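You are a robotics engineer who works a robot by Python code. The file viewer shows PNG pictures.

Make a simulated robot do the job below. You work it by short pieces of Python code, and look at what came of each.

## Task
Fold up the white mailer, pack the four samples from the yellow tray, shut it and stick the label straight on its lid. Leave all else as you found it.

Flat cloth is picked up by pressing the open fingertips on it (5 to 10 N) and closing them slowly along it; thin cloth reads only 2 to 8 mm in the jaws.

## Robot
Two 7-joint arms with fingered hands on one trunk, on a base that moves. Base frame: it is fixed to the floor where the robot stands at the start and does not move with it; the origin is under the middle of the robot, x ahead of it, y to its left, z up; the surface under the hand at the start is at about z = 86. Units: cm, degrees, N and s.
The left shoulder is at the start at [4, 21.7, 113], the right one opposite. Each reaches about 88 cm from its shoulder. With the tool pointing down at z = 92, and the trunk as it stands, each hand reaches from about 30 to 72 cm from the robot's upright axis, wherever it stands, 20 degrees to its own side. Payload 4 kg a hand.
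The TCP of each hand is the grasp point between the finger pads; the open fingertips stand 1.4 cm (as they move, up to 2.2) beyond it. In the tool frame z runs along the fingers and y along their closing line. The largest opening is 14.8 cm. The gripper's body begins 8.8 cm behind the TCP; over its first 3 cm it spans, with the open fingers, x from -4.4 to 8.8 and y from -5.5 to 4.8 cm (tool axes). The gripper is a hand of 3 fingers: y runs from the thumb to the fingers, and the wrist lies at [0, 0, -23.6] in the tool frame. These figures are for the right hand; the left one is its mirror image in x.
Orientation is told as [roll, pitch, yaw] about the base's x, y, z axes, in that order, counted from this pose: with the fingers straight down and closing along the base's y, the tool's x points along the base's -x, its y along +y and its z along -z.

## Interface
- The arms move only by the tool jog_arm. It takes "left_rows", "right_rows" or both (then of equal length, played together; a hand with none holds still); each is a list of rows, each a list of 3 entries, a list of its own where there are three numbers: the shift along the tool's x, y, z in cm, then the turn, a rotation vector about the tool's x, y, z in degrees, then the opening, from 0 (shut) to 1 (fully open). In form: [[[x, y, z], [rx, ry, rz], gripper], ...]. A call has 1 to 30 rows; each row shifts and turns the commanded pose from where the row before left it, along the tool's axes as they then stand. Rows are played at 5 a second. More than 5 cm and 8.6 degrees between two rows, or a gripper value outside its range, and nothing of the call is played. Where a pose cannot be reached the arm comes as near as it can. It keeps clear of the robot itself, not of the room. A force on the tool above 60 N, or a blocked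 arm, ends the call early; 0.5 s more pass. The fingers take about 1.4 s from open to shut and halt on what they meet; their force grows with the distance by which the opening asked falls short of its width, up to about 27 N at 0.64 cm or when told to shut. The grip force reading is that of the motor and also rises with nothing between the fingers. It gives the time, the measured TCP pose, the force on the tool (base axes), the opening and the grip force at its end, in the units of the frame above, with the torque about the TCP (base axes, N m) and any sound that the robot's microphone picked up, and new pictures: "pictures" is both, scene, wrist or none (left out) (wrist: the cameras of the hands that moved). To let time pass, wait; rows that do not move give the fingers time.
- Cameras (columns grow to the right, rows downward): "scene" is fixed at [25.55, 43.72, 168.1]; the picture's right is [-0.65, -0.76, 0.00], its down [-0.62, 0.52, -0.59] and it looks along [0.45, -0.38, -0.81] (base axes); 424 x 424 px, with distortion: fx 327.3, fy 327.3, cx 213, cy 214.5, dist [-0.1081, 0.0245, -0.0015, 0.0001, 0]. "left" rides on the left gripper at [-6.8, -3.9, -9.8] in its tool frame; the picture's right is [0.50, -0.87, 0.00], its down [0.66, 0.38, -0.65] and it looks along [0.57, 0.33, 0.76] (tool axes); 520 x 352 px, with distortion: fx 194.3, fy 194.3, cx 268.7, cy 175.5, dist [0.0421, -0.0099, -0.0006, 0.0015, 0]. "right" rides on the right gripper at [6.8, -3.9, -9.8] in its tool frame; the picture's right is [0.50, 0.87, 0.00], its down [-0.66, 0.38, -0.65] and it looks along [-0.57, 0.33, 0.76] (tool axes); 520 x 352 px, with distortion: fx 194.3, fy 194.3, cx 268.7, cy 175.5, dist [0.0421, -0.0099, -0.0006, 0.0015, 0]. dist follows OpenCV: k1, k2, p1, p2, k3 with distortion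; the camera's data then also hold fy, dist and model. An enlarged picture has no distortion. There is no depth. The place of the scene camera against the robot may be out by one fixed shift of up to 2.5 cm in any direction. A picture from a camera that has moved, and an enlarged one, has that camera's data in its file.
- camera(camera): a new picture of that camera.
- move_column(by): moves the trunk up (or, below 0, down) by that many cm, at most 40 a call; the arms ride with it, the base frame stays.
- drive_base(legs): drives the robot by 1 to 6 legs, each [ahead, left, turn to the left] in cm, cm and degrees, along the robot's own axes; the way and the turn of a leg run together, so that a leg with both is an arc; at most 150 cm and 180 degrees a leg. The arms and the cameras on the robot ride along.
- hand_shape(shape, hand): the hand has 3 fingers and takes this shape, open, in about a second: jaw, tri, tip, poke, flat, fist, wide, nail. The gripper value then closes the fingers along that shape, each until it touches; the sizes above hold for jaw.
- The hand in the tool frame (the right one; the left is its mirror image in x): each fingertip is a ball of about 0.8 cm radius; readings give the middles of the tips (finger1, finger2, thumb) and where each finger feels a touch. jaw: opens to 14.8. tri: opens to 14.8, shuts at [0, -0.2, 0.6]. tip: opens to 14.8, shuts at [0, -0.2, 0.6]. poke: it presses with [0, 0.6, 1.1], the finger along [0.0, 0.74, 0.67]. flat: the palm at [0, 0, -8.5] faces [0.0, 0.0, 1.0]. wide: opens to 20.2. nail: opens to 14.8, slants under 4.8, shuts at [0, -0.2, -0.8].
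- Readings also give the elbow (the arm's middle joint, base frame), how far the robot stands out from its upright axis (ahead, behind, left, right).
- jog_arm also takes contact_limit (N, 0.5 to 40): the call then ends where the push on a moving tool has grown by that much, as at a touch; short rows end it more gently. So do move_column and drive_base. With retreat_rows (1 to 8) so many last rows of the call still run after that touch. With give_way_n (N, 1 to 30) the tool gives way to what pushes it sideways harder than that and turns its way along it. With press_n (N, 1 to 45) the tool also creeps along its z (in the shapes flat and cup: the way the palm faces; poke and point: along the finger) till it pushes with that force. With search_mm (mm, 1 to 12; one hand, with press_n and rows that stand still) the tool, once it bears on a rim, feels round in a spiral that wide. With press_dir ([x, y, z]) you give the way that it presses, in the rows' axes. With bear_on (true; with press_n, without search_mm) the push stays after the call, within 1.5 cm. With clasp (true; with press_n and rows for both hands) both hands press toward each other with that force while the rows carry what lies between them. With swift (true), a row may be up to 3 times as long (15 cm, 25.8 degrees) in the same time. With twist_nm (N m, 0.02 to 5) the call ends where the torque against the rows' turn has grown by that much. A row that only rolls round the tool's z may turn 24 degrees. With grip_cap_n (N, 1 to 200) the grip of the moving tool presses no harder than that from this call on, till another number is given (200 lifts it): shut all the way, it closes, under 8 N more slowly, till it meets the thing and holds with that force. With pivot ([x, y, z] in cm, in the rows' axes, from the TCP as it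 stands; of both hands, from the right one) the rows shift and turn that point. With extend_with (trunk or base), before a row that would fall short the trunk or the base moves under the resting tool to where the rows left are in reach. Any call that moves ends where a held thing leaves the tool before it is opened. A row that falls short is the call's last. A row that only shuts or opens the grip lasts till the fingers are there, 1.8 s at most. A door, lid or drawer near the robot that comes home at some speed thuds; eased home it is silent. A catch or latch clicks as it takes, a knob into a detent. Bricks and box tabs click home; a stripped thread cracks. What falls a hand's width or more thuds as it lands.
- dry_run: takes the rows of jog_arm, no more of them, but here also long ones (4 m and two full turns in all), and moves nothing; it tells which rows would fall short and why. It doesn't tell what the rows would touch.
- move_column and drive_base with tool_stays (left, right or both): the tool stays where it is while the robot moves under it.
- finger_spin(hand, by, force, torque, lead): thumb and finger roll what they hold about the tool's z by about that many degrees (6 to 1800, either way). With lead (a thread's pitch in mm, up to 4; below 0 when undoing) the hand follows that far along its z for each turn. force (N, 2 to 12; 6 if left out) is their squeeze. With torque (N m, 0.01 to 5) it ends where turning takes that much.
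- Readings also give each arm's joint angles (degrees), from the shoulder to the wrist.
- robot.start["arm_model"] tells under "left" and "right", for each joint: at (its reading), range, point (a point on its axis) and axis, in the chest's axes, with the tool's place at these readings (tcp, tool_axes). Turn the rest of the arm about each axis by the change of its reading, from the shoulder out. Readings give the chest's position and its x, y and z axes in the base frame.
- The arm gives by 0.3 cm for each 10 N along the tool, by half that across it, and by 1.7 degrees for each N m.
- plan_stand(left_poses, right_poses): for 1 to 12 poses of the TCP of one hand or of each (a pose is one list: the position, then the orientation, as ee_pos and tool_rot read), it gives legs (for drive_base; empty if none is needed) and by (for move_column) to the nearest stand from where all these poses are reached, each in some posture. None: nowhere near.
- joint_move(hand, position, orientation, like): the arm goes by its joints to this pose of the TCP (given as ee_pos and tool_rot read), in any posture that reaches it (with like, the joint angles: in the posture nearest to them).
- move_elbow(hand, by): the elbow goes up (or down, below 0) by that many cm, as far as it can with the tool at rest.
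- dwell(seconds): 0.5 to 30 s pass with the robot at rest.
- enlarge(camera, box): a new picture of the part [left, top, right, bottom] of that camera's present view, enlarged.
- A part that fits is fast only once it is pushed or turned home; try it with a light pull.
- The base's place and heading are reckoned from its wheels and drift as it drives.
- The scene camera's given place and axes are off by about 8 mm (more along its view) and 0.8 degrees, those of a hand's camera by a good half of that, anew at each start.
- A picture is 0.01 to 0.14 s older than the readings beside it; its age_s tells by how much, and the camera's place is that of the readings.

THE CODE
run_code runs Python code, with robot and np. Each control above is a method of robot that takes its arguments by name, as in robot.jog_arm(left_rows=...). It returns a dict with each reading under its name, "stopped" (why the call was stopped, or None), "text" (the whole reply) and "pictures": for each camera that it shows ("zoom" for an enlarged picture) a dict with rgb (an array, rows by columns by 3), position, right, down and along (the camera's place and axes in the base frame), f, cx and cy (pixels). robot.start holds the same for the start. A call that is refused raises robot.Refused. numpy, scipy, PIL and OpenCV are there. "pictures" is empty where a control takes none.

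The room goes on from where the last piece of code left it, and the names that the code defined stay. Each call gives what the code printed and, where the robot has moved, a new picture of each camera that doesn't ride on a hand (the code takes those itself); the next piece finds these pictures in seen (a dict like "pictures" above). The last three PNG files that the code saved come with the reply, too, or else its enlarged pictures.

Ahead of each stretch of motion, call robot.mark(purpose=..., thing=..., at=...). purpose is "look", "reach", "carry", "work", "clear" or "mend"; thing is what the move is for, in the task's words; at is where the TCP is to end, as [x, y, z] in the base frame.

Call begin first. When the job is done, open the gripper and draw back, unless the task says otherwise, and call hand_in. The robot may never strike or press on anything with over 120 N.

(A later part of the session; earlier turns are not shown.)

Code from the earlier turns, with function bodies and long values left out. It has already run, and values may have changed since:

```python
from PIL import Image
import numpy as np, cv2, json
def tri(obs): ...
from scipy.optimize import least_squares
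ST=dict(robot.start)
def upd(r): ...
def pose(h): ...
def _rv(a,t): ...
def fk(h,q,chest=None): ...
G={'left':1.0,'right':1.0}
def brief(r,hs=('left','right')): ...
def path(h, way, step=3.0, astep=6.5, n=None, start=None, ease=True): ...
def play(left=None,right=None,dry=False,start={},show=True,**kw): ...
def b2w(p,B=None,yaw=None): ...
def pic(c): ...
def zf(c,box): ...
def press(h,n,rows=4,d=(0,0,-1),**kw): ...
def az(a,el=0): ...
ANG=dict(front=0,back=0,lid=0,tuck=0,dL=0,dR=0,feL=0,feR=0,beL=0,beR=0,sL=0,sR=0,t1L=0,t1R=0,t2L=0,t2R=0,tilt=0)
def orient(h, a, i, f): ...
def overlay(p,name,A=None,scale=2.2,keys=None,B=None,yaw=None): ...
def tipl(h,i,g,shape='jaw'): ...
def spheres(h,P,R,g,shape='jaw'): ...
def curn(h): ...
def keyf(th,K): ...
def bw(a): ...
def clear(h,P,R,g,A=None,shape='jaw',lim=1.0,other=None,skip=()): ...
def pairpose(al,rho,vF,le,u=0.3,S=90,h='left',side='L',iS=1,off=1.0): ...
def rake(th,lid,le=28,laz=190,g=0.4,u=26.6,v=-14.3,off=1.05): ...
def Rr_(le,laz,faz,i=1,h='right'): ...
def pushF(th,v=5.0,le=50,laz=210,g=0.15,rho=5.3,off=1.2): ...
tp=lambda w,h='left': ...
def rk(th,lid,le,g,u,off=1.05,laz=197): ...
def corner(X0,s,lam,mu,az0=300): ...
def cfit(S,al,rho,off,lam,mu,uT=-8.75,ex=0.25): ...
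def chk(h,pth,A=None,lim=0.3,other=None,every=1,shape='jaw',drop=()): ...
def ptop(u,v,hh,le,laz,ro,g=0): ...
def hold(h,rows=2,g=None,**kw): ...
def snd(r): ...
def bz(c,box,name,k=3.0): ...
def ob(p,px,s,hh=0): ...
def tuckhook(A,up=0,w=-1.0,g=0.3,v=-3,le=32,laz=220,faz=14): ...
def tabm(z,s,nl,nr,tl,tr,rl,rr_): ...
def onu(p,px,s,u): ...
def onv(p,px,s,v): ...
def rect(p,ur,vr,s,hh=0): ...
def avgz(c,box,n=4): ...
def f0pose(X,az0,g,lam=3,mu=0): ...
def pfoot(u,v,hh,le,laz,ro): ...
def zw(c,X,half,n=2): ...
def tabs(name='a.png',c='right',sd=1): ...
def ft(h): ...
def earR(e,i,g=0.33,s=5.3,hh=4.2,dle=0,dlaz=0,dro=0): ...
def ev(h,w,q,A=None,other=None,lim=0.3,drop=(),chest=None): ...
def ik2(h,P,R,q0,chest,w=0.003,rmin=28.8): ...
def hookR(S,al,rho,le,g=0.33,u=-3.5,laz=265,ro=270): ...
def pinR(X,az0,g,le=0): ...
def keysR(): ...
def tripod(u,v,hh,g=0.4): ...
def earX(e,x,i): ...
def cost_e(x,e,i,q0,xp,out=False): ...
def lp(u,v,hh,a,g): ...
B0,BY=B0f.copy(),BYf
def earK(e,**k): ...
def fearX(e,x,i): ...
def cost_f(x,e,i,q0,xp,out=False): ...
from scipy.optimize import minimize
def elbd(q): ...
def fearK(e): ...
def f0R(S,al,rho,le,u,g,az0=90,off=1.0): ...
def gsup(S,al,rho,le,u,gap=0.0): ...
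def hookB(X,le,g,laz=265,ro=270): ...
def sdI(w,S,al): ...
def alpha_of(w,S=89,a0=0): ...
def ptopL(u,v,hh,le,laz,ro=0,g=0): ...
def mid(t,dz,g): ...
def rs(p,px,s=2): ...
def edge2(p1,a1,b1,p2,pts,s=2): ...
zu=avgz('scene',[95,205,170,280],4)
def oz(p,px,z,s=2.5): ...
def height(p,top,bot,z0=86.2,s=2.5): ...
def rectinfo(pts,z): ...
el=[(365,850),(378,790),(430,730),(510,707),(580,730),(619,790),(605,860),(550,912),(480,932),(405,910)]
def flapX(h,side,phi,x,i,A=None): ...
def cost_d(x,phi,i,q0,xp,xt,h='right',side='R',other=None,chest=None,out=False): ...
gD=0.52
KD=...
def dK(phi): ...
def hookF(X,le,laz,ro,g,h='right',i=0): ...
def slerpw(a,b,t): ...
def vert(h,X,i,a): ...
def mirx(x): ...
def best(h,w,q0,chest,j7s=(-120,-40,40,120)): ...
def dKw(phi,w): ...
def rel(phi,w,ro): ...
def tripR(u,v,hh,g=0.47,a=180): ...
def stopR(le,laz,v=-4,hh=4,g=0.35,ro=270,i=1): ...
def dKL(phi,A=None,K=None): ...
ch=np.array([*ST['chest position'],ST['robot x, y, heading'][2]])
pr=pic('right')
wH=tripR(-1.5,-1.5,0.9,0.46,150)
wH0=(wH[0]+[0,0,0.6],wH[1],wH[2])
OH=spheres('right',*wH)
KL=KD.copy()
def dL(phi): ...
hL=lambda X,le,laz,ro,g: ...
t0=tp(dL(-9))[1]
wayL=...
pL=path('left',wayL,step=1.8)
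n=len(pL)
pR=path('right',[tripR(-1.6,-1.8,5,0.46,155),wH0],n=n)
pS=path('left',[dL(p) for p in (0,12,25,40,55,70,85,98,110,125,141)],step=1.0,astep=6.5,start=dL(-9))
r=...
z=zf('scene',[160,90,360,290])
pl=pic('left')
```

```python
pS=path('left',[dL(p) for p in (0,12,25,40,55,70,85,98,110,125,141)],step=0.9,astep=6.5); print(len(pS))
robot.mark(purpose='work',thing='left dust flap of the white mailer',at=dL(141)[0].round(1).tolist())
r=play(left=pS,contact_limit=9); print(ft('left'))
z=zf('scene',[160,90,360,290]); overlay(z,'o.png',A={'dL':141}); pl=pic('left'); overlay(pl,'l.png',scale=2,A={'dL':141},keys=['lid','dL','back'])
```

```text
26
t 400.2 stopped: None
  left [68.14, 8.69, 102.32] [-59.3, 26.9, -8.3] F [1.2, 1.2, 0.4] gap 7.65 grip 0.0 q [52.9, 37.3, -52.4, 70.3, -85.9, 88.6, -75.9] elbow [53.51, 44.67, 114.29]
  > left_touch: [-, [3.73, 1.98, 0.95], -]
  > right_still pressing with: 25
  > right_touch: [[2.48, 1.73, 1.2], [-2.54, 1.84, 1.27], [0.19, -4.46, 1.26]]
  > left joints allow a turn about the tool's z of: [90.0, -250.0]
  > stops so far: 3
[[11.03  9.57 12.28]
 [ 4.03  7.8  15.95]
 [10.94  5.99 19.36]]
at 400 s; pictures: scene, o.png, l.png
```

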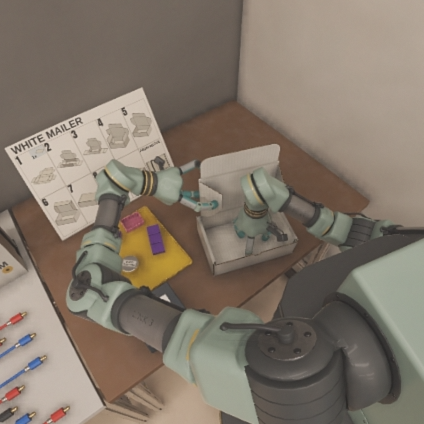

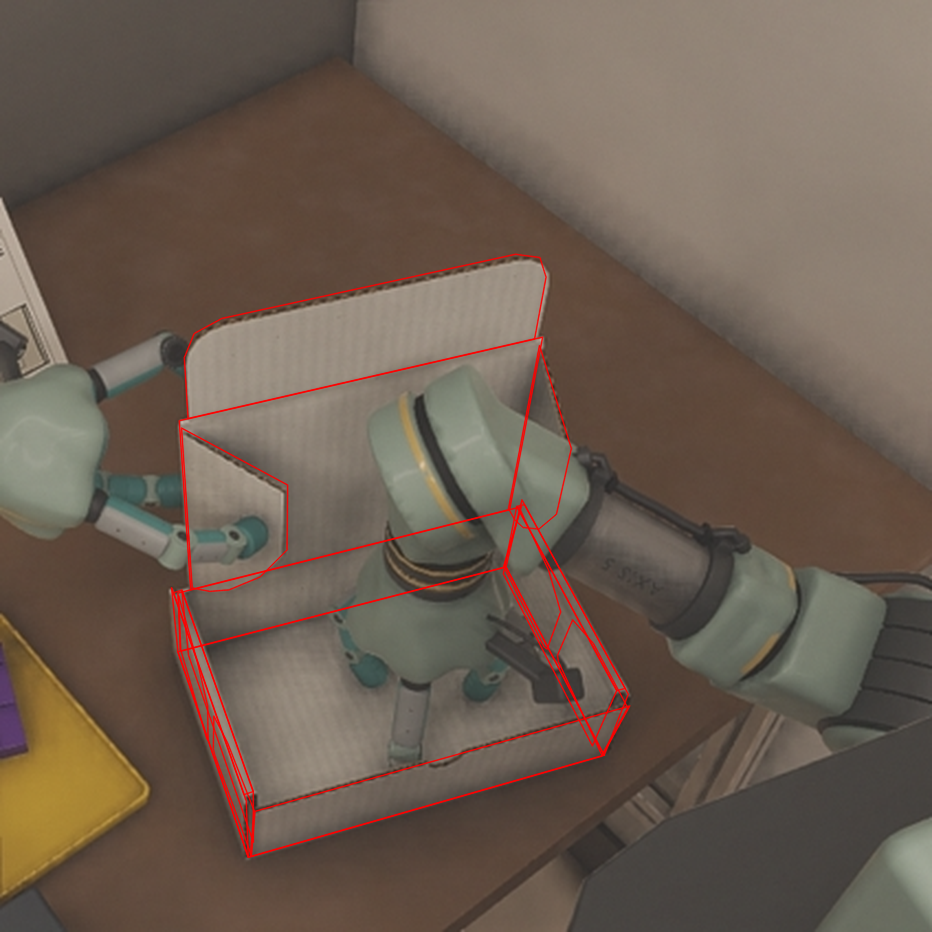

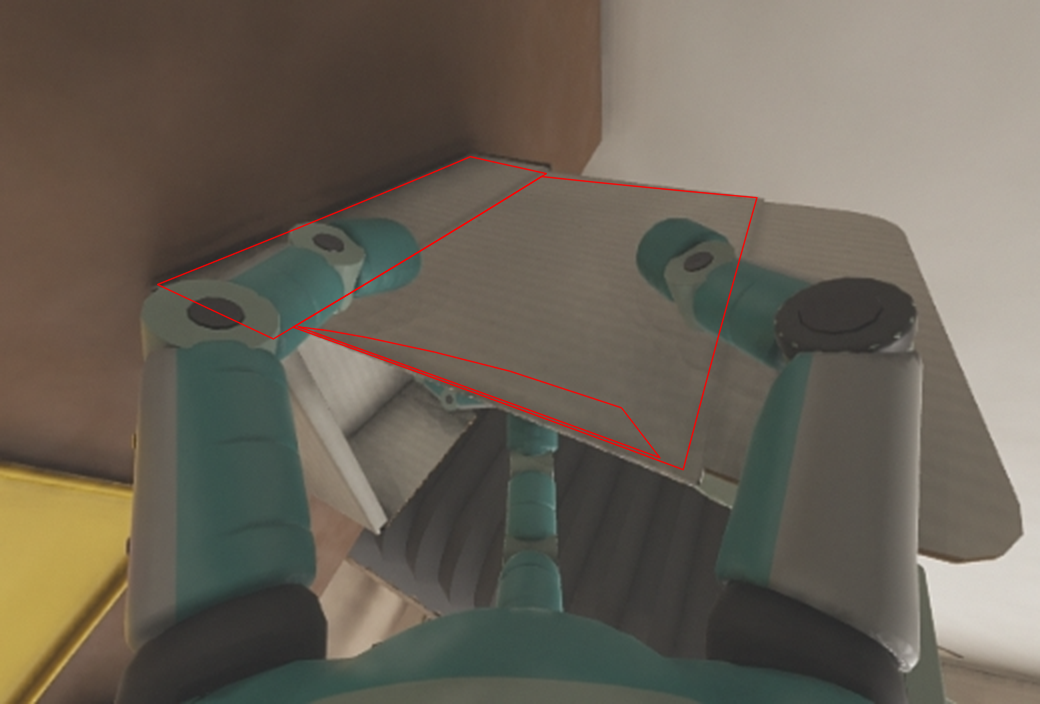

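```python
P,R=pose('left'); D=bw([-0.75,-0.8,0])
pth=[(P+D*t,R,g) for t,g in ((0.15,0.38),(0.4,0.24),(0.7,0.1),(1,0))]+[(P+D,R,0)]*9
r=play(left=pth); print(ft('left'),ST['left_fingertips'])
z=zf('scene',[160,90,360,290]); overlay(z,'o.png',A={'dL':172}); 
```

```text
t 404.6 stopped: stopped in row 13 (left hand): the held thing left the tool; the commanded pose is now the measured one
  left [67.36, 8.28, 102.32] [-59.6, 26.4, -8.3] F [0.6, 0.2, 1.0] gap 0.0 grip 17.7 q [51.5, 37.8, -51.7, 73.7, -86.0, 86.3, -73.5] elbow [53.35, 44.87, 113.49]
  > left_mean force: [0.39, 0.43, 0.09]
  > left_touch: [-, [1.38, 0.7, 0.22], -]
  > right_mean force: [-4.12, -2.43, 26.31]
  > right_still pressing with: 25
  > right_touch: [[2.79, 1.86, 1.28], [-2.66, 1.95, 1.33], [0.13, -4.5, 1.34]]
  > left joints allow a turn about the tool's z of: [90.0, -250.0]
  > stops so far: 3
  > stopped in row 13 (left hand): the held thing left the tool; the commanded pose is now the measured one
[[ 7.9   7.31 15.08]
 [ 6.01  7.47 15.96]
 [ 8.13  7.01 15.92]] [[-0.2, 0.81, 0.77], [1.79, 1.13, 0.23], [0.04, -0.08, 0.65]]
at 405 s; pictures: scene, o.png
```

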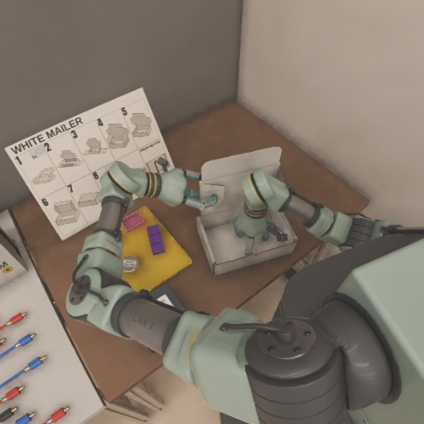

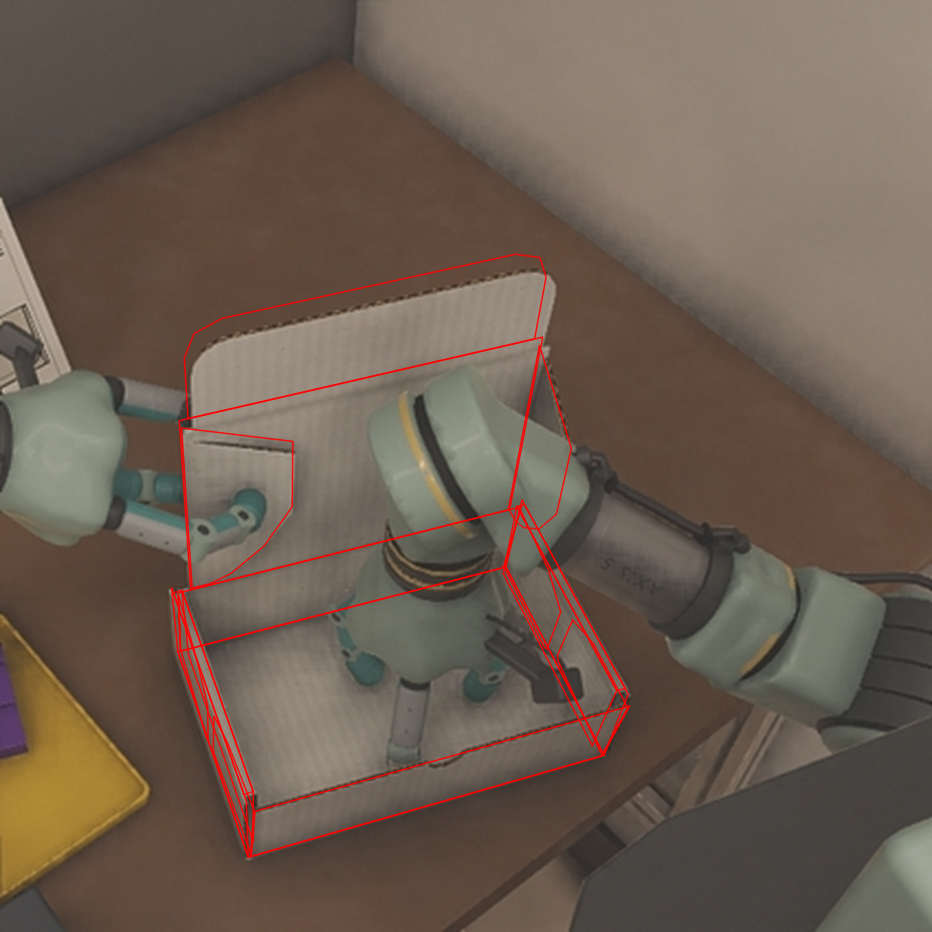

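```python
Qp=rectinfo([(367,217),(608,95),(703,228),(460,360)],87.85); Qv=rectinfo([(95,377),(380,362),(358,547),(68,561)],87.8)
Qs1=rectinfo([(733,312),(897,269),(923,380),(757,420)],88.15); Qs3=rectinfo([(792,555),(958,514),(989,628),(819,675)],87.37)
T=np.array([oz(zu,q,87.8) for q in el]); s=least_squares(lambda x:np.hypot(T[:,0]-x[0],T[:,1]-x[1])-x[2],[71,35,2.5]); print(s.x.round(2))
# layout search (blank frame). object: half sizes (along d, across), TCP = centre - off*d + lat*n, opening radius
OB={'tin':dict(h=None,off=0,lat=0,r=3.75),'step':dict(h=(1.75,4.4),off=1.2,lat=-0.9,r=4.2),'pink':dict(h=(2.22,2.9),off=2.1,lat=0,r=2.1),'purple':dict(h=(2.25,2.95),off=2.1,lat=0,r=2.1)}
def sd2(k,x,P):
    d=az(x[2])[:2]; n=np.array([-d[1],d[0]]); L=np.c_[(P-x[:2])@d,(P-x[:2])@n]
    if OB[k]['h'] is None: return np.linalg.norm(L,axis=1)-2.46
    q=np.abs(L)-OB[k]['h']; return np.linalg.norm(np.maximum(q,0),axis=1)+np.minimum(q.max(1),0)
def outline(k,x):
    d=az(x[2])[:2]; n=np.array([-d[1],d[0]])
    if OB[k]['h'] is None: return x[:2]+2.46*np.array([az(a)[:2] for a in range(0,360,30)])
    a,b=OB[k]['h']; return np.array([x[:2]+i*a*d+j*b*n for i in(-1,0,1) for j in(-1,-.5,0,.5,1) if abs(i)==1 or abs(j)==1])
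def lay(order,X):
    m=[]
    for i,k in enumerate(order):
        x=X[i];o=OB[k];d=az(x[2])[:2]; n=np.array([-d[1],d[0]]); c=x[:2]-o['off']*d+o['lat']*n
        E=np.array([az(x[2]+120*j)[:2] for j in range(3)]); tips=c+E*o['r']; kn=c+E*(4.86+(o['r']-0.8)*0.33)
        m+=[(10.95-1.25-np.abs(kn[:,1])).min(),(8.0-1.25-np.abs(kn[:,0])).min(),3.0-c[0]]
        for P,rad in((kn,1.25),(c[None],4.9)):
            m.append((np.hypot(np.maximum(2.2-P[:,0],0),np.maximum(10.1-np.abs(P[:,1]),0))-rad).min())
        O=outline(k,x); m+=[(9.6-np.abs(O[:,1])).min(),(O[:,0]+6.7).min(),(7.4-O[:,0]).min()]
        for j in range(i): m+=[(sd2(order[j],X[j],tips)-0.95).min(),sd2(order[j],X[j],O).min()-0.1,sd2(k,x,outline(order[j],X[j])).min()-0.1]
    return np.array(m)
import itertools,time; t0=time.time(); rng=np.random.default_rng(0); res=[]
while time.time()-t0<45:
    order=list(rng.permutation(list(OB))); ps=[rng.choice({'tin':[0,90,180,270,30,60,300,330],'step':[270,0,180]}.get(k,[0,0,90,270])) for k in order]
    f=lambda y:np.log(np.exp(-5*lay(order,np.c_[y.reshape(4,2),ps])).sum())/5
    s=minimize(f,(rng.uniform(-1,1,(4,2))*[3.5,6.5]).ravel(),method='BFGS',options=dict(maxiter=25)); X=np.c_[s.x.reshape(4,2),ps]; res.append((lay(order,X).min(),order,X))
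res.sort(key=lambda r:-r[0]); print(len(res))
for m,o,X in res[:10]: print(round(m,2),[(str(k),x.round(1).tolist()) for k,x in zip(o,X)])
```

```text
[82.85 25.86 87.85] [5.78 4.39 5.81 4.51] [-95.5 175.2  85.7  -5.2]
[81.87 33.98 87.8 ] [5.95 4.55 5.89 4.51] [-126.5  143.7   53.1  -35.5]
[75.97 22.88 88.15] [3.54 2.94 3.51 2.84] [-112.   156.1   66.3  -23.2]
[70.58 25.12 87.37] [3.47 2.85 3.52 2.95] [-113.7  157.8   67.9  -23.1]
[71.12 34.11  2.48]
23
-0.58 [('pink', [-2.1, -0.9, 0.0]), ('tin', [-2.2, 4.3, 330.0]), ('step', [-0.7, -5.4, 270.0]), ('purple', [2.7, 5.4, 90.0])]
-0.66 [('tin', [2.2, -1.3, 30.0]), ('step', [-2.6, 4.1, 180.0]), ('purple', [-2.6, -4.6, 90.0]), ('pink', [2.2, 5.4, 90.0])]
-0.92 [('purple', [-2.1, 0.2, 0.0]), ('step', [2.0, 3.2, 180.0]), ('tin', [-2.1, 0.2, 90.0]), ('pink', [-1.5, -5.5, 0.0])]
-0.95 [('purple', [-3.1, -1.6, 270.0]), ('step', [3.4, -0.5, 270.0]), ('tin', [2.9, 4.6, 60.0]), ('pink', [2.6, -3.9, 90.0])]
-1.17 [('purple', [-2.5, 0.7, 0.0]), ('pink', [0.1, 4.9, 270.0]), ('tin', [-2.7, 0.7, 90.0]), ('step', [1.8, -4.8, 0.0])]
-1.25 [('purple', [2.9, -4.3, 90.0]), ('tin', [2.9, -4.2, 180.0]), ('pink', [-1.8, -0.8, 270.0]), ('step', [-0.8, 4.8, 180.0])]
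-1.3 [('pink', [2.2, -0.3, 0.0]), ('purple', [3.0, -4.4, 90.0]), ('step', [3.1, 5.3, 270.0]), ('tin', [-0.0, 4.7, 90.0])]
-1.38 [('step', [2.4, -1.4, 270.0]), ('pink', [-3.1, 6.3, 270.0]), ('tin', [-1.1, -6.0, 180.0]), ('purple', [2.0, 3.1, 90.0])]
-1.46 [('purple', [0.1, -0.9, 270.0]), ('pink', [-0.3, -5.7, 0.0]), ('step', [-0.3, 5.2, 270.0]), ('tin', [3.0, 3.5, 300.0])]
-1.46 [('purple', [-1.2, -5.1, 0.0]), ('step', [2.1, -2.6, 270.0]), ('tin', [1.0, -1.0, 300.0]), ('pink', [0.7, 5.2, 90.0])]
at 405 s; pictures: none, as the robot has not moved
```

```python
def cands(k,psis,m0):
    o=OB[k]; U,V,PS=np.meshgrid(np.arange(-5,5.01,0.4),np.arange(-7.6,7.61,0.4),psis); X=np.c_[U.ravel(),V.ravel(),PS.ravel()]
    a=np.radians(X[:,2]); d=np.c_[np.cos(a),np.sin(a)]; n=np.c_[-d[:,1],d[:,0]]; c=X[:,:2]-o['off']*d+o['lat']*n
    E=np.stack([np.c_[np.cos(a+j*2*np.pi/3),np.sin(a+j*2*np.pi/3)] for j in range(3)],1); tips=c[:,None]+E*o['r']; kn=c[:,None]+E*(4.86+(o['r']-0.8)*0.33)
    O0=outline(k,np.array([0,0,0.])); O=X[:,None,:2]+O0[None,:,:1]*d[:,None]+O0[None,:,1:]*n[:,None]
    fl=lambda P,rad:(np.hypot(np.maximum(2.2-P[...,0],0),np.maximum(10.1-np.abs(P[...,1]),0))-rad)
    m=np.min([(9.7-np.abs(kn[...,1])).min(1),(6.75-np.abs(kn[...,0])).min(1),3.3-c[:,0],fl(kn,1.25).min(1),fl(c,4.9),(9.7-np.abs(O[...,1])).min(1),(O[...,0]+6.8).min(1),(7.5-O[...,0]).min(1)],0)
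    s=m>=m0; return dict(X=X[s],d=d[s],n=n[s],tips=tips[s],O=O[s],m=m[s],k=k)
def sdm(A,P):
    D=P[None]-A['X'][:,None,None,:2]; h=OB[A['k']]['h']
    if h is None: return (np.linalg.norm(D,axis=-1)-2.46).min(-1)
    q=np.abs(np.stack([(D*A['d'][:,None,None]).sum(-1),(D*A['n'][:,None,None]).sum(-1)],-1))-h
    return (np.linalg.norm(np.maximum(q,0),axis=-1)+np.minimum(q.max(-1),0)).min(-1)
def search(C,m0):
    ks=list(C); M={}
    for a in ks:
        for b in ks:
            if a!=b: M[a,b]=np.minimum(sdm(C[a],C[b]['tips'])-0.95,np.minimum(sdm(C[a],C[b]['O']),sdm(C[b],C[a]['O']).T)-0.1)
    out=[]
    for o in itertools.permutations(ks):
        if o.index('pink')>o.index('purple'): continue
        a,b,c,d=o; bst=(m0,None)
        for i in np.argsort(-C[a]['m']):
            if C[a]['m'][i]<=bst[0]: break
            mb,mc,md=[np.minimum(M[a,k][i],C[k]['m']) for k in(b,c,d)]
            for j in np.where(mb>bst[0])[0]:
                c2=np.minimum(mc,M[b,c][j]); d2=np.minimum(md,M[b,d][j]); ic=np.where(c2>bst[0])[0]; idd=np.where(d2>bst[0])[0]
                if len(ic) and len(idd):
                    W=np.minimum(M[c,d][np.ix_(ic,idd)],np.minimum(c2[ic][:,None],d2[idd][None])); p=np.unravel_index(W.argmax(),W.shape); v=min(W[p],mb[j],C[a]['m'][i])
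                    if v>bst[0]: bst=(v,(i,j,ic[p[0]],idd[p[1]]))
        if bst[1]: out.append((round(bst[0],2),[(k,C[k]['X'][i].round(1).tolist()) for k,i in zip(o,bst[1])]))
    return sorted(out,key=lambda r:-r[0])
t0=time.time(); m0=0.15
C={'tin':cands('tin',[0,30,60,90],m0),'step':cands('step',[0,90,180,270],m0),'pink':cands('pink',[0,90,180,270],m0),'purple':cands('purple',[0,90,180,270],m0)}
print({k:len(v['X']) for k,v in C.items()})
for r_ in search(C,m0): print(r_)
print(time.time()-t0)
```

```text
{'tin': 809, 'step': 723, 'pink': 1080, 'purple': 1080}
(np.float64(0.21), [('tin', [-0.6, -5.2, 90.0]), ('step', [-1.8, -0.4, 90.0]), ('pink', [3.0, 4.8, 0.0]), ('purple', [-1.8, 4.8, 0.0])])
(np.float64(0.21), [('tin', [-0.6, -5.2, 90.0]), ('pink', [3.0, 4.8, 0.0]), ('step', [-1.8, -0.4, 90.0]), ('purple', [-1.8, 4.8, 0.0])])
(np.float64(0.21), [('tin', [-3.4, 4.0, 0.0]), ('pink', [3.0, -4.8, 0.0]), ('purple', [-1.8, -4.8, 0.0]), ('step', [1.4, 4.8, 0.0])])
(np.float64(0.21), [('pink', [3.0, -3.6, 0.0]), ('tin', [-3.4, 3.2, 0.0]), ('step', [1.4, 4.4, 0.0]), ('purple', [-1.8, -4.8, 0.0])])
(np.float64(0.21), [('pink', [3.0, -3.6, 0.0]), ('tin', [-3.4, 3.2, 0.0]), ('purple', [-1.8, -4.8, 0.0]), ('step', [1.4, 4.4, 0.0])])
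(np.float64(0.21), [('pink', [3.0, -3.6, 0.0]), ('purple', [-1.8, -4.8, 0.0]), ('tin', [-3.4, 3.6, 0.0]), ('step', [1.4, 4.4, 0.0])])
68.55083394050598
at 405 s; pictures: none, as the robot has not moved
```

```python
ANG.update(back=89,lid=-4.5,dL=95)
P,R=pose('left'); OH=curn('right')
def relL(phi,w,ro,g=gD):
    x=np.array(keyf(phi,KL)); x[5]=w; x[2]=ro; x[3]=g; return flapX('left','L',phi,mirx(x),1)
def grip(X,dd,i,r,h='left'): return np.array(X,float),orient(h,[0,0,1.],i,az(dd)),(r-0.8)/7.4
wTin=grip([71.1,34.1,87.9+9],BY+270,1,4.4)
way=[(P+bw([1.3,0,0]),R,0),(P+bw([1.6,0.3,0]),R,0.3),relL(130,4.3,0),relL(106,4.4,0),relL(83,4.4,5),relL(55,5.5,20),slerpw(relL(55,5.5,20),wTin,0.55),wTin]
way[6]=(way[6][0]+[0,0,1.0],)+way[6][1:]
pth=path('left',way,step=1.9,astep=7.5); print(len(pth)); q=np.array(ST['left_joint angles'],float)
for i,w in enumerate(pth):
    q,e=ik2('left',w[0],w[1],q,ch); print(i,round(w[2],2),tp(w)[1],q.round(0),round(e,2),clear('left',*w,lim=0.6,other=OH))
r=play(left=pth,dry=True)
```

```text
23
0 0.0 [8.5, 7.1, 15.9] [ 53.  36. -53.  69. -86.  88. -76.] 0.0 {'f0-lid': 0.5, 'tip0-lid': -0.1, 'f1-lid': 0.3, 'tip1-lid': -0.6, 'f2-lid': 0.2, 'tip2-lid': -0.2, 'f1-dL': -0.5}
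1 0.07 [8.2, 7.2, 15.9] [ 53.  36. -53.  68. -86.  89. -77.] 0.0 {'tip0-lid': 0.6, 'f1-lid': 0.5, 'tip1-lid': -0.4, 'tip2-lid': 0.3, 'f1-dL': -0.6}
2 0.19 [7.5, 7.3, 15.9] [ 54.  36. -53.  67. -86.  89. -77.] 0.0 {'tip1-lid': 0.4, 'f1-dL': -0.8}
3 0.32 [6.6, 7.4, 15.9] [ 54.  36. -53.  67. -86.  89. -77.] 0.0 {'f1-dL': -0.7}
4 0.46 [5.4, 8.2, 16.0] [ 54.  37. -53.  69. -86.  89. -76.] 0.0 {'f1-dL': -0.6}
5 0.52 [4.5, 9.4, 16.0] [ 53.  39. -53.  71. -87.  88. -74.] 0.0 {'f1-dL': -0.8, 'tip1-dL': -0.0}
6 0.52 [4.2, 10.8, 15.8] [ 53.  42. -53.  74. -89.  87. -70.] 0.0 {'f1-dL': 0.3, 'tip1-dL': -0.5}
7 0.52 [4.4, 12.1, 15.2] [ 54.  43. -54.  74. -91.  86. -64.] 0.0 {}
8 0.52 [4.6, 13.2, 14.8] [ 54.  44. -55.  74. -93.  86. -58.] 0.0 {}
9 0.52 [4.8, 14.3, 14.6] [ 55.  45. -56.  73. -94.  87. -51.] 0.0 {}
10 0.52 [4.4, 15.4, 14.5] [ 54.  47. -56.  77. -97.  85. -41.] 0.0 {}
11 0.51 [4.0, 16.5, 14.4] [  54.   50.  -56.   82. -101.   84.  -30.] 0.0 {}
12 0.51 [3.7, 17.8, 14.3] [  55.   53.  -57.   87. -106.   84.  -20.] 0.0 {}
13 0.51 [3.3, 19.1, 14.1] [  56.   55.  -58.   90. -111.   85.  -11.] 0.0 {}
14 0.5 [3.0, 20.4, 13.9] [  57.   56.  -59.   92. -115.   87.   -3.] 0.0 {}
15 0.5 [2.8, 21.7, 13.6] [  58.   57.  -61.   94. -119.   89.    3.] 0.0 {}
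16 0.5 [2.6, 22.8, 13.2] [  59.   58.  -62.   95. -123.   92.    9.] 0.0 {}
17 0.5 [2.4, 23.9, 12.7] [  60.   58.  -64.   95. -126.   95.   13.] 0.0 {}
18 0.49 [2.2, 24.9, 12.2] [  61.   58.  -65.   95. -129.   98.   17.] 0.0 {}
19 0.49 [2.0, 25.9, 11.6] [  62.   58.  -67.   95. -132.  100.   20.] 0.0 {}
20 0.49 [1.9, 26.8, 11.1] [  63.   58.  -68.   95. -134.  102.   22.] 0.0 {}
21 0.49 [1.7, 27.6, 10.6] [  63.   57.  -70.   94. -136.  104.   24.] 0.0 {}
22 0.49 [1.6, 28.5, 10.1] [  64.   57.  -71.   93. -138.  106.   26.] 0.0 {}
every row is in reach
left fingertips at the last pose, as now bent (base frame): [[70.2, 34.2, 96.1], [70.1, 32.1, 96.7], [71.1, 34.1, 96.3]]
at 405 s; pictures: scene
```

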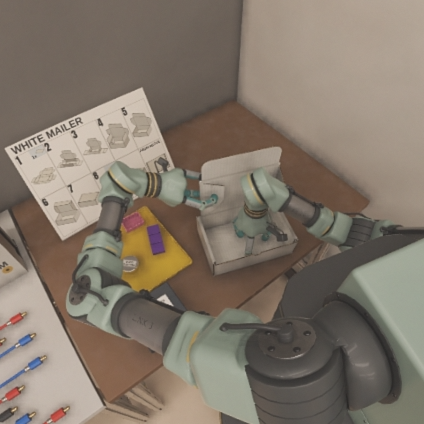

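```python
robot.mark(purpose='clear',thing='left dust flap of the white mailer',at=pth[8][0].round(1).tolist())
r=play(left=pth[:9],show=False); print(r['stopped'])
if not r['stopped']:
    robot.mark(purpose='reach',thing='pellets tin (sample) in the yellow tray',at=[71.1,34.1,87.9])
    r=play(left=pth[9:],start={'left':pth[8][:2]})
z=zf('scene',[160,90,360,290]); overlay(z,'o.png'); pl=pic('left'); Image.fromarray(pl['rgb']).resize((1040,704),Image.LANCZOS).save('l.png')
```

```text
stopped in row 1 (left hand): the held thing left the tool; the commanded pose is now the measured one
at 405 s; pictures: scene, o.png, l.png
```

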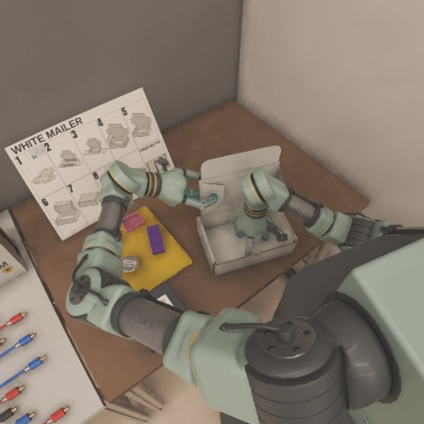

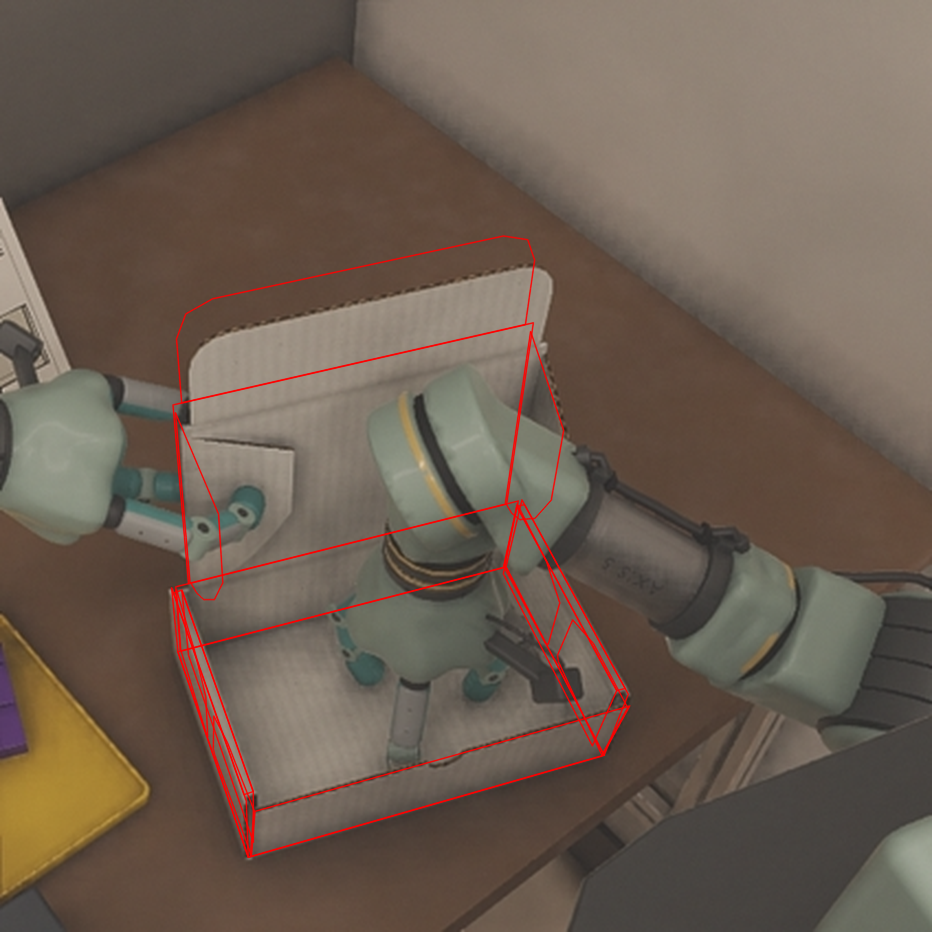

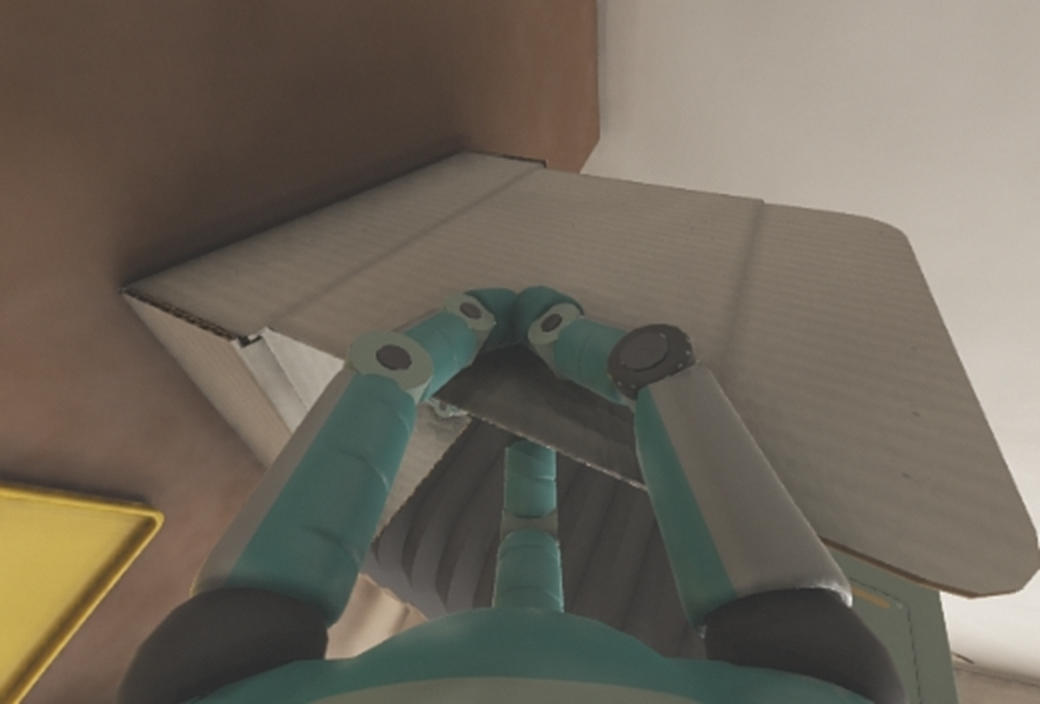

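```python
P,R=pose('left'); G['left']=0.17
way[0]=(P+bw([1.5,0,0]),R,0.18); way[1]=(P+bw([1.7,0.3,0]),R,0.34)
pth=path('left',way,step=1.9,astep=7.5); print(len(pth),[round(w[2],2) for w in pth[:6]])
robot.mark(purpose='clear',thing='left dust flap of the white mailer',at=pth[8][0].round(1).tolist())
r=play(left=pth[:9],show=False); print(r['stopped'])
if not r['stopped']:
    robot.mark(purpose='reach',thing='pellets tin (sample) in the yellow tray',at=[71.1,34.1,87.9])
    r=play(left=pth[9:],start={'left':pth[8][:2]})
z=zf('scene',[160,90,360,290]); overlay(z,'o.png'); pl=pic('left'); Image.fromarray(pl['rgb']).resize((1040,704),Image.LANCZOS).save('l.png')
```

```text
22 [np.float64(0.18), np.float64(0.23), np.float64(0.35), np.float64(0.48), np.float64(0.52), np.float64(0.52)]
None
t 410.6 stopped: None
  left [71.11, 34.17, 96.78] [-0.1, -0.1, 97.2] F [-0.2, 0.1, 0.8] gap 7.25 grip 0.1 q [65.9, 57.4, -73.4, 93.9, -136.5, 105.3, 27.6] elbow [51.75, 54.43, 123.01]
  > right_still pressing with: 25
  > right_touch: [[2.74, 1.88, 1.26], [-2.85, 1.92, 1.3], [0.28, -4.57, 1.4]]
  > left joints allow a turn about the tool's z of: [210.0, -160.0]
  > stops so far: 3
at 411 s; pictures: scene, o.png, l.png
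```

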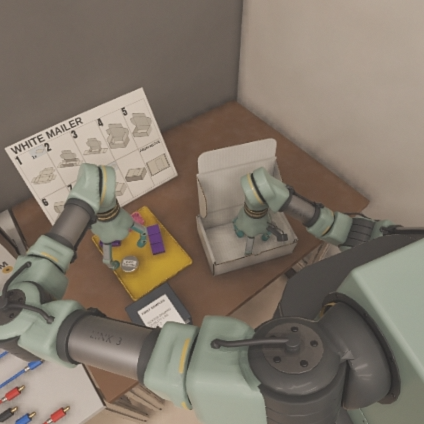

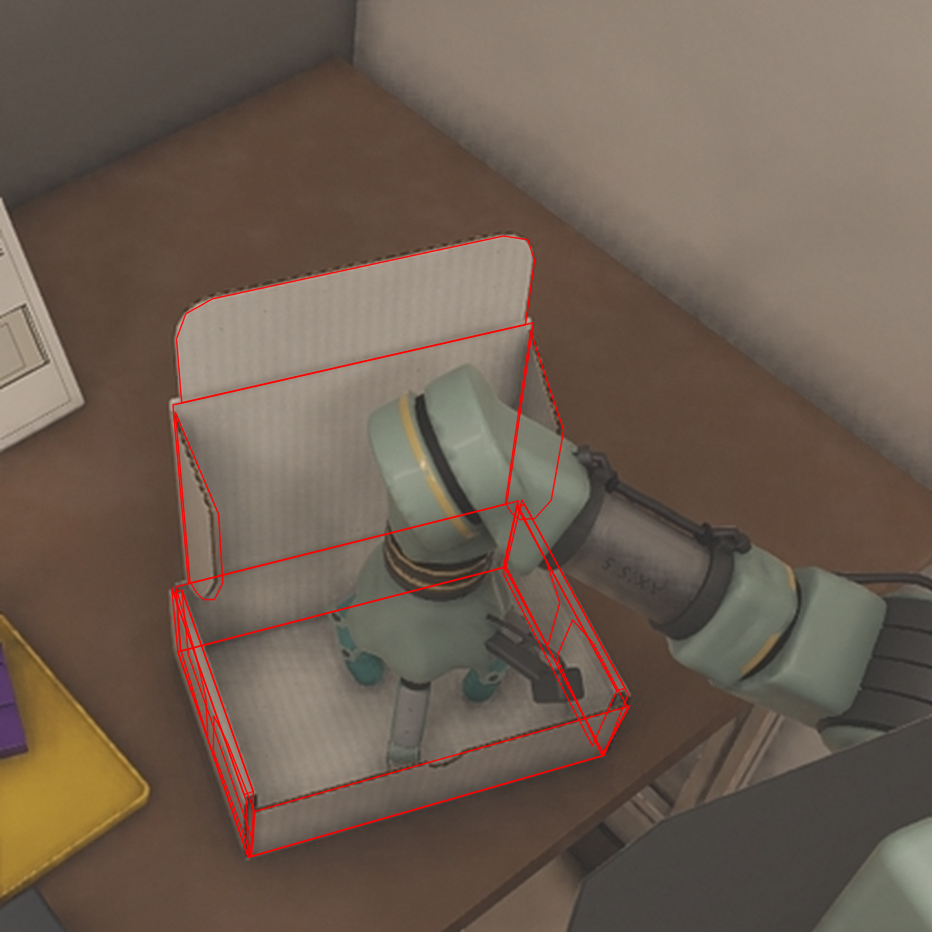

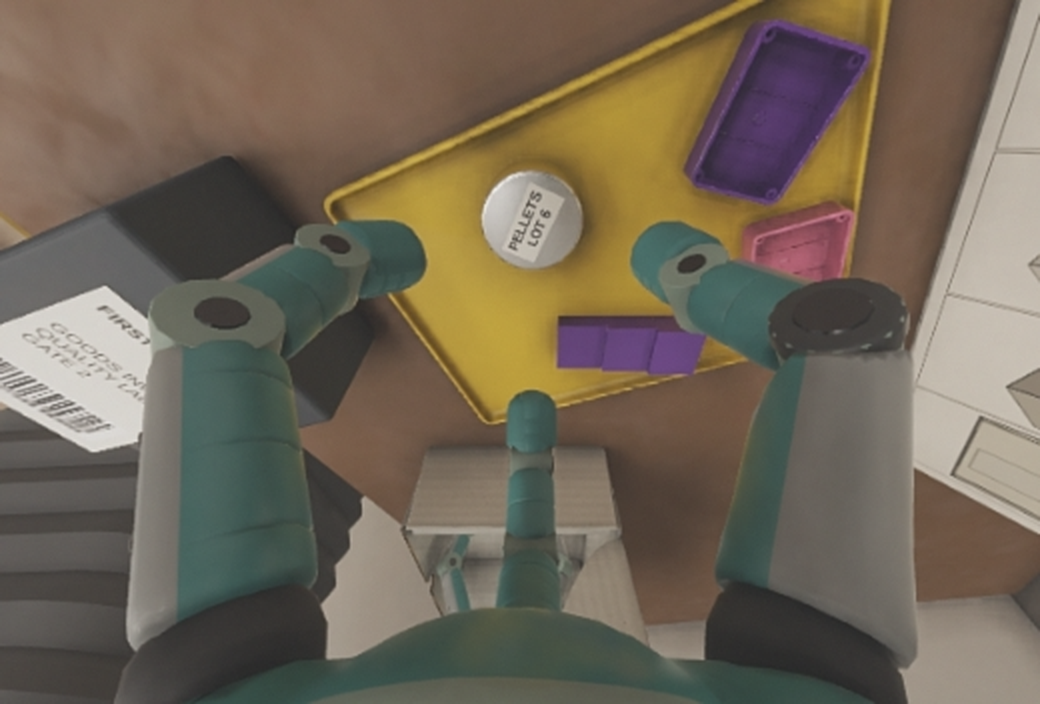

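```python
ANG['dL']=93
za=avgz('left',[225,70,365,200],2); zb=avgz('left',[330,0,450,150],2)
for p,n in((za,'a.png'),(zb,'b.png')):
    im=p['rgb']; im=np.clip((im/255)**0.75*290,0,255).astype(np.uint8); Image.fromarray(im).resize((im.shape[1]*2,im.shape[0]*2),Image.LANCZOS).save(n); print(im.shape)
```

```text
(353, 520, 3)
(353, 520, 3)
at 411 s; pictures: a.png, b.png
```

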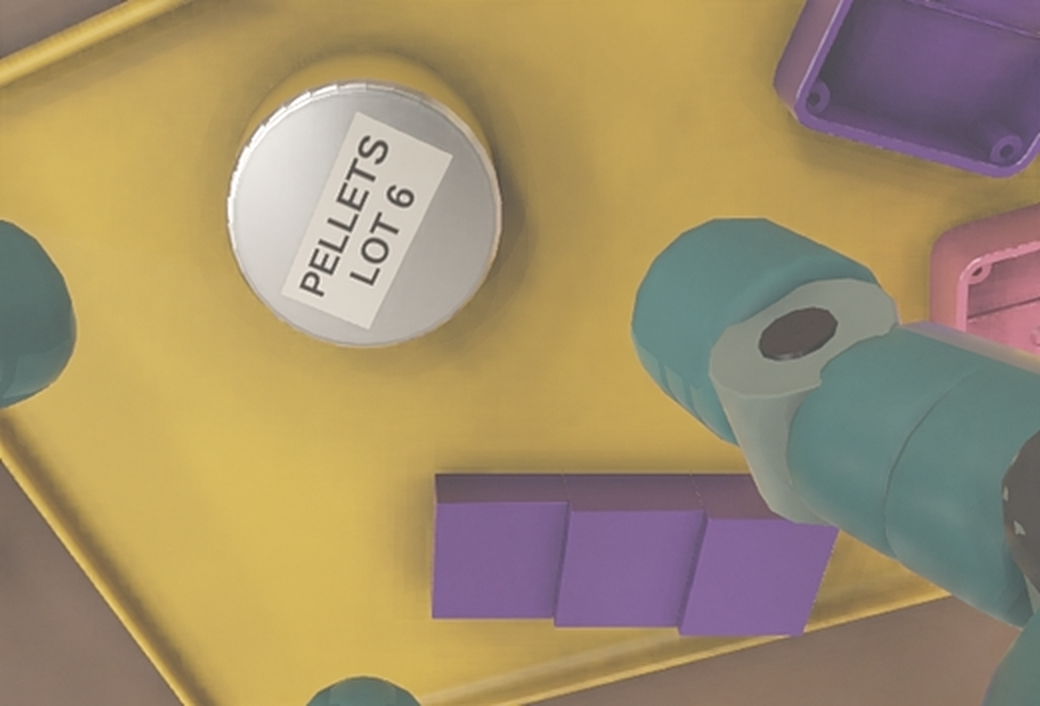

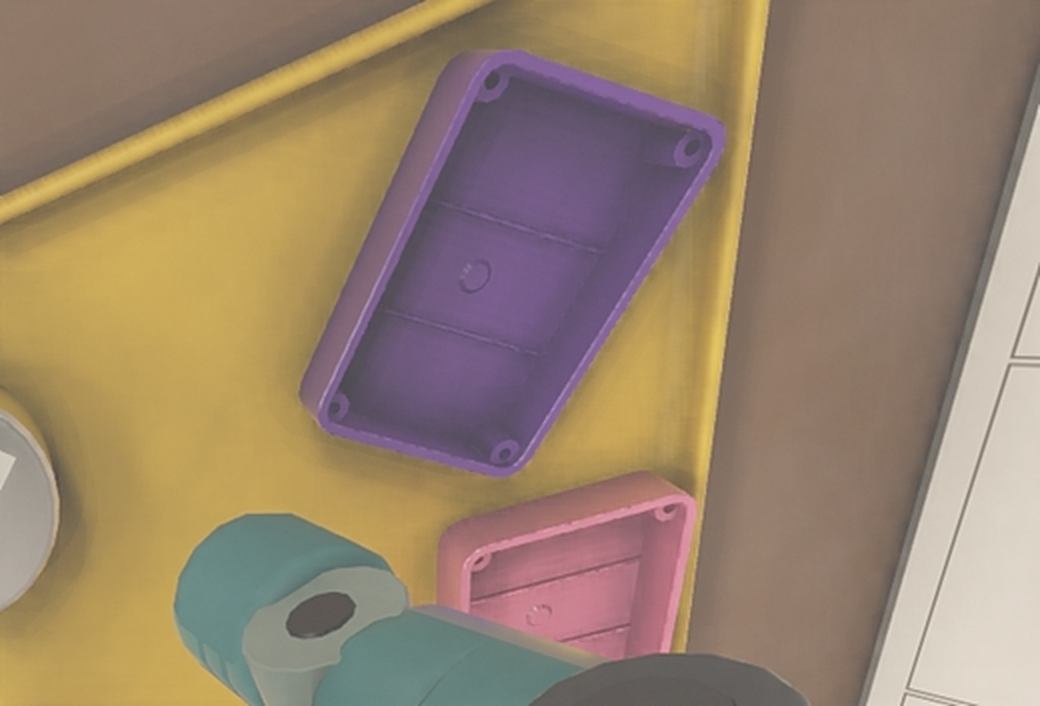

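```python
def px(p,s): return ((p[0]+.5)/s-.5,(p[1]+.5)/s-.5)
def T2(pa,a,b,name):
    X,e=tri([(pa,px(a,2)),(zu,px(b,2.5))]); print(name,X.round(2),round(e[0]*2,2)); return X
tl=[T2(za,a,b,'tin') for a,b in(((357,112),(388,846)),((453,155),(413,765)),((370,329),(591,783)),((282,292),(569,865)))]
pu=[T2(zb,a,b,'purple') for a,b in(((491,80),(95,546)),((691,147),(117,399)),((505,452),(361,385)),((337,407),(340,533)))]
pk=[T2(zb,a,b,'pink') for a,b in(((478,560),(467,343)),((667,512),(392,229)))]
stp=[T2(za,a,b,'step') for a,b in(((436,474),(827,703)),((435,503),(819,675)),((433,617),(989,628)),((569,511),(789,546)),((555,626),(955,505)),((706,518),(757,420)),((679,633),(923,380)),((802,636),(897,269)))]
print('step heights',[height(za,t,b,86.2,2) for t,b in(((435,503),(436,474)),((569,511),(565,474)),((706,518),(692,474)))])
el2=[(228,210),(245,145),(300,97),(360,82),(440,105),(490,165),(501,225),(470,298),(420,335),(360,348),(290,328),(245,280)]
for zz in (87.6,87.8,88.0):
    T=np.array([oz(za,q,zz,2) for q in el2]); s=least_squares(lambda x:np.hypot(T[:,0]-x[0],T[:,1]-x[1])-x[2],[71,35,2.5]); print(zz,s.x.round(2),np.abs(s.fun).max().round(2))
```

```text
tin [71.84 36.04 87.93] 0.03
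tin [73.1  34.72 87.91] 0.01
tin [70.45 32.25 87.95] 0.01
tin [69.21 33.56 87.9 ] 0.06
purple [82.57 37.01 86.66] 0.09
purple [85.63 34.78 86.67] 0.17
purple [82.26 30.71 87.1 ] 0.14
purple [79.24 32.96 87.19] 0.06
pink [81.61 28.47 87.22] 0.05
pink [85.25 28.15 87.3 ] 0.19
step [70.   27.29 86.04] 0.01
step [69.96 27.31 87.23] 0.07
step [68.64 24.04 87.22] 0.06
step [72.73 26.13 87.52] 0.05
step [71.38 22.91 87.52] 0.05
step [75.53 25.01 87.84] 0.05
step [74.16 21.75 87.81] 0.01
step [76.89 20.54 87.83] 0.08
step heights [(np.float64(1.14), np.float64(0.07)), (np.float64(1.41), np.float64(0.1)), (np.float64(1.67), np.float64(0.06))]
87.6 [71.09 34.07  2.52] 0.03
87.8 [71.13 34.14  2.49] 0.03
88.0 [71.16 34.21  2.47] 0.03
at 411 s; pictures: none, as the robot has not moved
```

```python
qr=np.array(ST['right_joint angles'],float)
def stopP(le,laz,g,vin,hin,i,gap=0.15):
    # finger i points backward (away from the wall); the other two lie at the same u
    a=bw(az(laz,90-le)); Rr=orient('right',a,i,bw([1,0,0])); o=[j for j in range(3) if j!=i]
    T=np.array([Rr@tipl('right',j,g) for j in o]); Tb=T@_rv([0,0,1],np.radians(BY)); k=Tb[:,1].argmax()
    return b2w([8.05+0.95+gap,vin,hin])-T[k],Rr,g
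out=[]
for le in (35,45,55,65):
  for laz in (285,295,305,315):
    for g in (0.2,0.35):
      for vin in (-2,-4,-6):
        w=stopP(le,laz,g,vin,5.8,0); c=clear('right',*w,A={'lid':-12},lim=0.5); c={k:v for k,v in c.items() if not(k.startswith('tip') and k.endswith('back')) and not(k in('f1-back','f2-back') and v>=0.1)}
        if c: continue
        q,e=ik2('right',w[0],w[1],qr,ch)
        if e<0.1: out.append((vin,le,laz,g)); print(le,laz,g,vin,q.round(0),fk('right',q,ch)[2][3].round(0),(w[0]-23.6*w[1][:,2]).round(0),tp(w,'right'))
```

```text
at 411 s; pictures: none, as the robot has not moved
```

```python
for le in (35,50,65):
  for laz in (280,295,310):
    for g,vin in ((0.3,-4),(0.3,-7)):
        w=stopP(le,laz,g,vin,5.8,0); c=clear('right',*w,A={'lid':-9},lim=0.3)
        q,e=ik2('right',w[0],w[1],qr,ch); print(le,laz,g,vin,q.round(0),round(e,1),(w[0]-23.6*w[1][:,2]).round(0),tp(w,'right')[1:],c)
```

```text
35 280 0.3 -4 [ 44. -21.  31.  67. 117. 150. 170.] 1.5 [ 61. -19. 110.] [[9.2, -8.3, 2.8], [9.2, -4.0, 5.8]] {'f1-back': -0.4, 'tip1-back': 0.3, 'f2-back': -0.0, 'tip2-back': 0.2, 'f2-lid': -0.8, 'palm-lid': -0.9, 'f1-beR': -0.2, 'palm-dR': -1.2, 'f1-sR': -0.1}
35 280 0.3 -7 [ 43. -20.  33.  69. 116. 150. 170.] 0.0 [ 60. -22. 110.] [[9.2, -11.3, 2.8], [9.2, -7.0, 5.8]] {'tip1-back': 0.3, 'f2-back': -0.0, 'tip2-back': 0.2, 'f2-lid': -0.8, 'f2-dR': -0.5}
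35 295 0.3 -4 [ 50. -21.  37.  55. 110. 149. 170.] 1.0 [ 65. -19. 110.] [[9.1, -8.4, 3.0], [9.2, -4.0, 5.8]] {'f1-back': -0.0, 'tip1-back': 0.3, 'f2-back': 0.1, 'tip2-back': 0.2, 'f2-lid': -0.6, 'palm-lid': -0.5, 'palm-dR': -0.3}
35 295 0.3 -7 [ 49. -18.  34.  55. 112. 151. 170.] 0.0 [ 64. -22. 110.] [[9.2, -11.4, 3.0], [9.2, -7.0, 5.8]] {'tip1-back': 0.3, 'f2-back': 0.1, 'tip2-back': 0.2, 'f2-lid': -0.6}
35 310 0.3 -4 [ 56. -21.  43.  46. 101. 148. 170.] 1.6 [ 68. -19. 110.] [[9.1, -8.6, 3.3], [9.2, -4.0, 5.8]] {'f1-back': 0.2, 'tip1-back': 0.3, 'f2-back': 0.2, 'tip2-back': 0.2, 'f2-lid': -0.0}
35 310 0.3 -7 [ 60. -20.  56.  42.  92. 142. 170.] 0.5 [ 67. -21. 110.] [[9.2, -11.6, 3.3], [9.2, -7.0, 5.8]] {'tip1-back': 0.3, 'f2-back': 0.2, 'tip2-back': 0.2, 'f2-lid': -0.0}
50 280 0.3 -4 [ 46. -20.  44.  59. 127. 142. 170.] 0.0 [ 60. -23. 105.] [[9.2, -7.4, 1.8], [9.2, -4.0, 5.8]] {'f1-back': -0.3, 'f2-back': -0.0, 'tip2-back': 0.2, 'f2-lid': -0.8, 'palm-lid': 0.2, 'f1-beR': -0.1, 'f2-dR': 0.2, 'f1-sR': 0.0}
50 280 0.3 -7 [ 44. -15.  37.  60. 133. 147. 170.] 0.0 [ 59. -26. 105.] [[9.2, -10.4, 1.8], [9.2, -7.0, 5.8]] {'f1-back': 0.1, 'f2-back': -0.0, 'tip2-back': 0.2, 'f2-lid': -0.8, 'f2-dR': -0.4, 'f1-sR': 0.3}
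50 295 0.3 -4 [ 61. -17.  70.  35. 105. 132. 170.] 0.1 [ 65. -23. 105.] [[9.2, -7.6, 2.0], [9.2, -4.0, 5.8]] {'f1-back': 0.2, 'f2-back': 0.2, 'tip2-back': 0.2, 'f2-lid': -0.2}
50 295 0.3 -7 [ 55. -11.  46.  36. 124. 141. 170.] 0.0 [ 64. -26. 105.] [[9.2, -10.6, 2.0], [9.2, -7.0, 5.8]] {'f1-back': 0.2, 'f2-back': 0.2, 'tip2-back': 0.2, 'f2-lid': -0.2}
50 310 0.3 -4 [ 64. -17.  78.  29.  91. 133. 170.] 2.2 [ 70. -22. 105.] [[9.1, -7.9, 2.3], [9.1, -4.0, 5.8]] {'tip2-back': 0.2, 'f2-lid': 0.2}
50 310 0.3 -7 [ 64. -12.  76.  25.  93. 134. 170.] 1.7 [ 69. -25. 105.] [[9.2, -10.9, 2.3], [9.2, -7.0, 5.8]] {'tip2-back': 0.2, 'f2-lid': 0.2}
65 280 0.3 -4 [ 47. -13.  48.  44. 146. 136. 170.] 0.0 [ 60. -26. 100.] [[9.1, -6.2, 1.1], [9.2, -4.0, 5.8]] {'f1-back': -0.2, 'f2-back': 0.0, 'tip2-back': 0.2, 'f2-lid': -0.8, 'f1-beR': 0.0, 'f1-sR': 0.1, 'f1-table': 0.1}
65 280 0.3 -7 [ 45.  -9.  41.  44. 152. 139. 170.] 0.0 [ 59. -28. 100.] [[9.2, -9.2, 1.1], [9.2, -7.0, 5.8]] {'f1-back': -0.1, 'f2-back': 0.0, 'tip2-back': 0.2, 'f2-lid': -0.8, 'f1-beR': 0.1, 'f2-dR': -0.4, 'f1-sR': 0.2, 'f1-table': 0.1}
65 295 0.3 -4 [ 62.  -7.  91.  16. 105. 122. 170.] 1.4 [ 66. -26. 100.] [[9.2, -6.4, 1.1], [9.2, -4.0, 5.8]] {'f2-back': 0.2, 'tip2-back': 0.2, 'f2-lid': 0.1, 'f1-table': 0.3}
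65 295 0.3 -7 [ 60.  -3.  71.  13. 123. 125. 170.] 1.3 [ 64. -29. 100.] [[9.2, -9.4, 1.1], [9.2, -7.0, 5.8]] {'f2-back': 0.2, 'tip2-back': 0.2, 'f2-lid': 0.1, 'f1-table': 0.3}
65 310 0.3 -4 [ 64.  -9.  88.  15.  97. 127. 170.] 4.1 [ 71. -25. 100.] [[9.1, -6.7, 1.3], [9.1, -4.0, 5.8]] {'tip2-back': 0.2}
65 310 0.3 -7 [ 62.  -5.  68.  12. 115. 130. 170.] 3.9 [ 70. -28. 100.] [[9.2, -9.7, 1.3], [9.2, -7.0, 5.8]] {'tip2-back': 0.2}
at 411 s; pictures: none, as the robot has not moved
```

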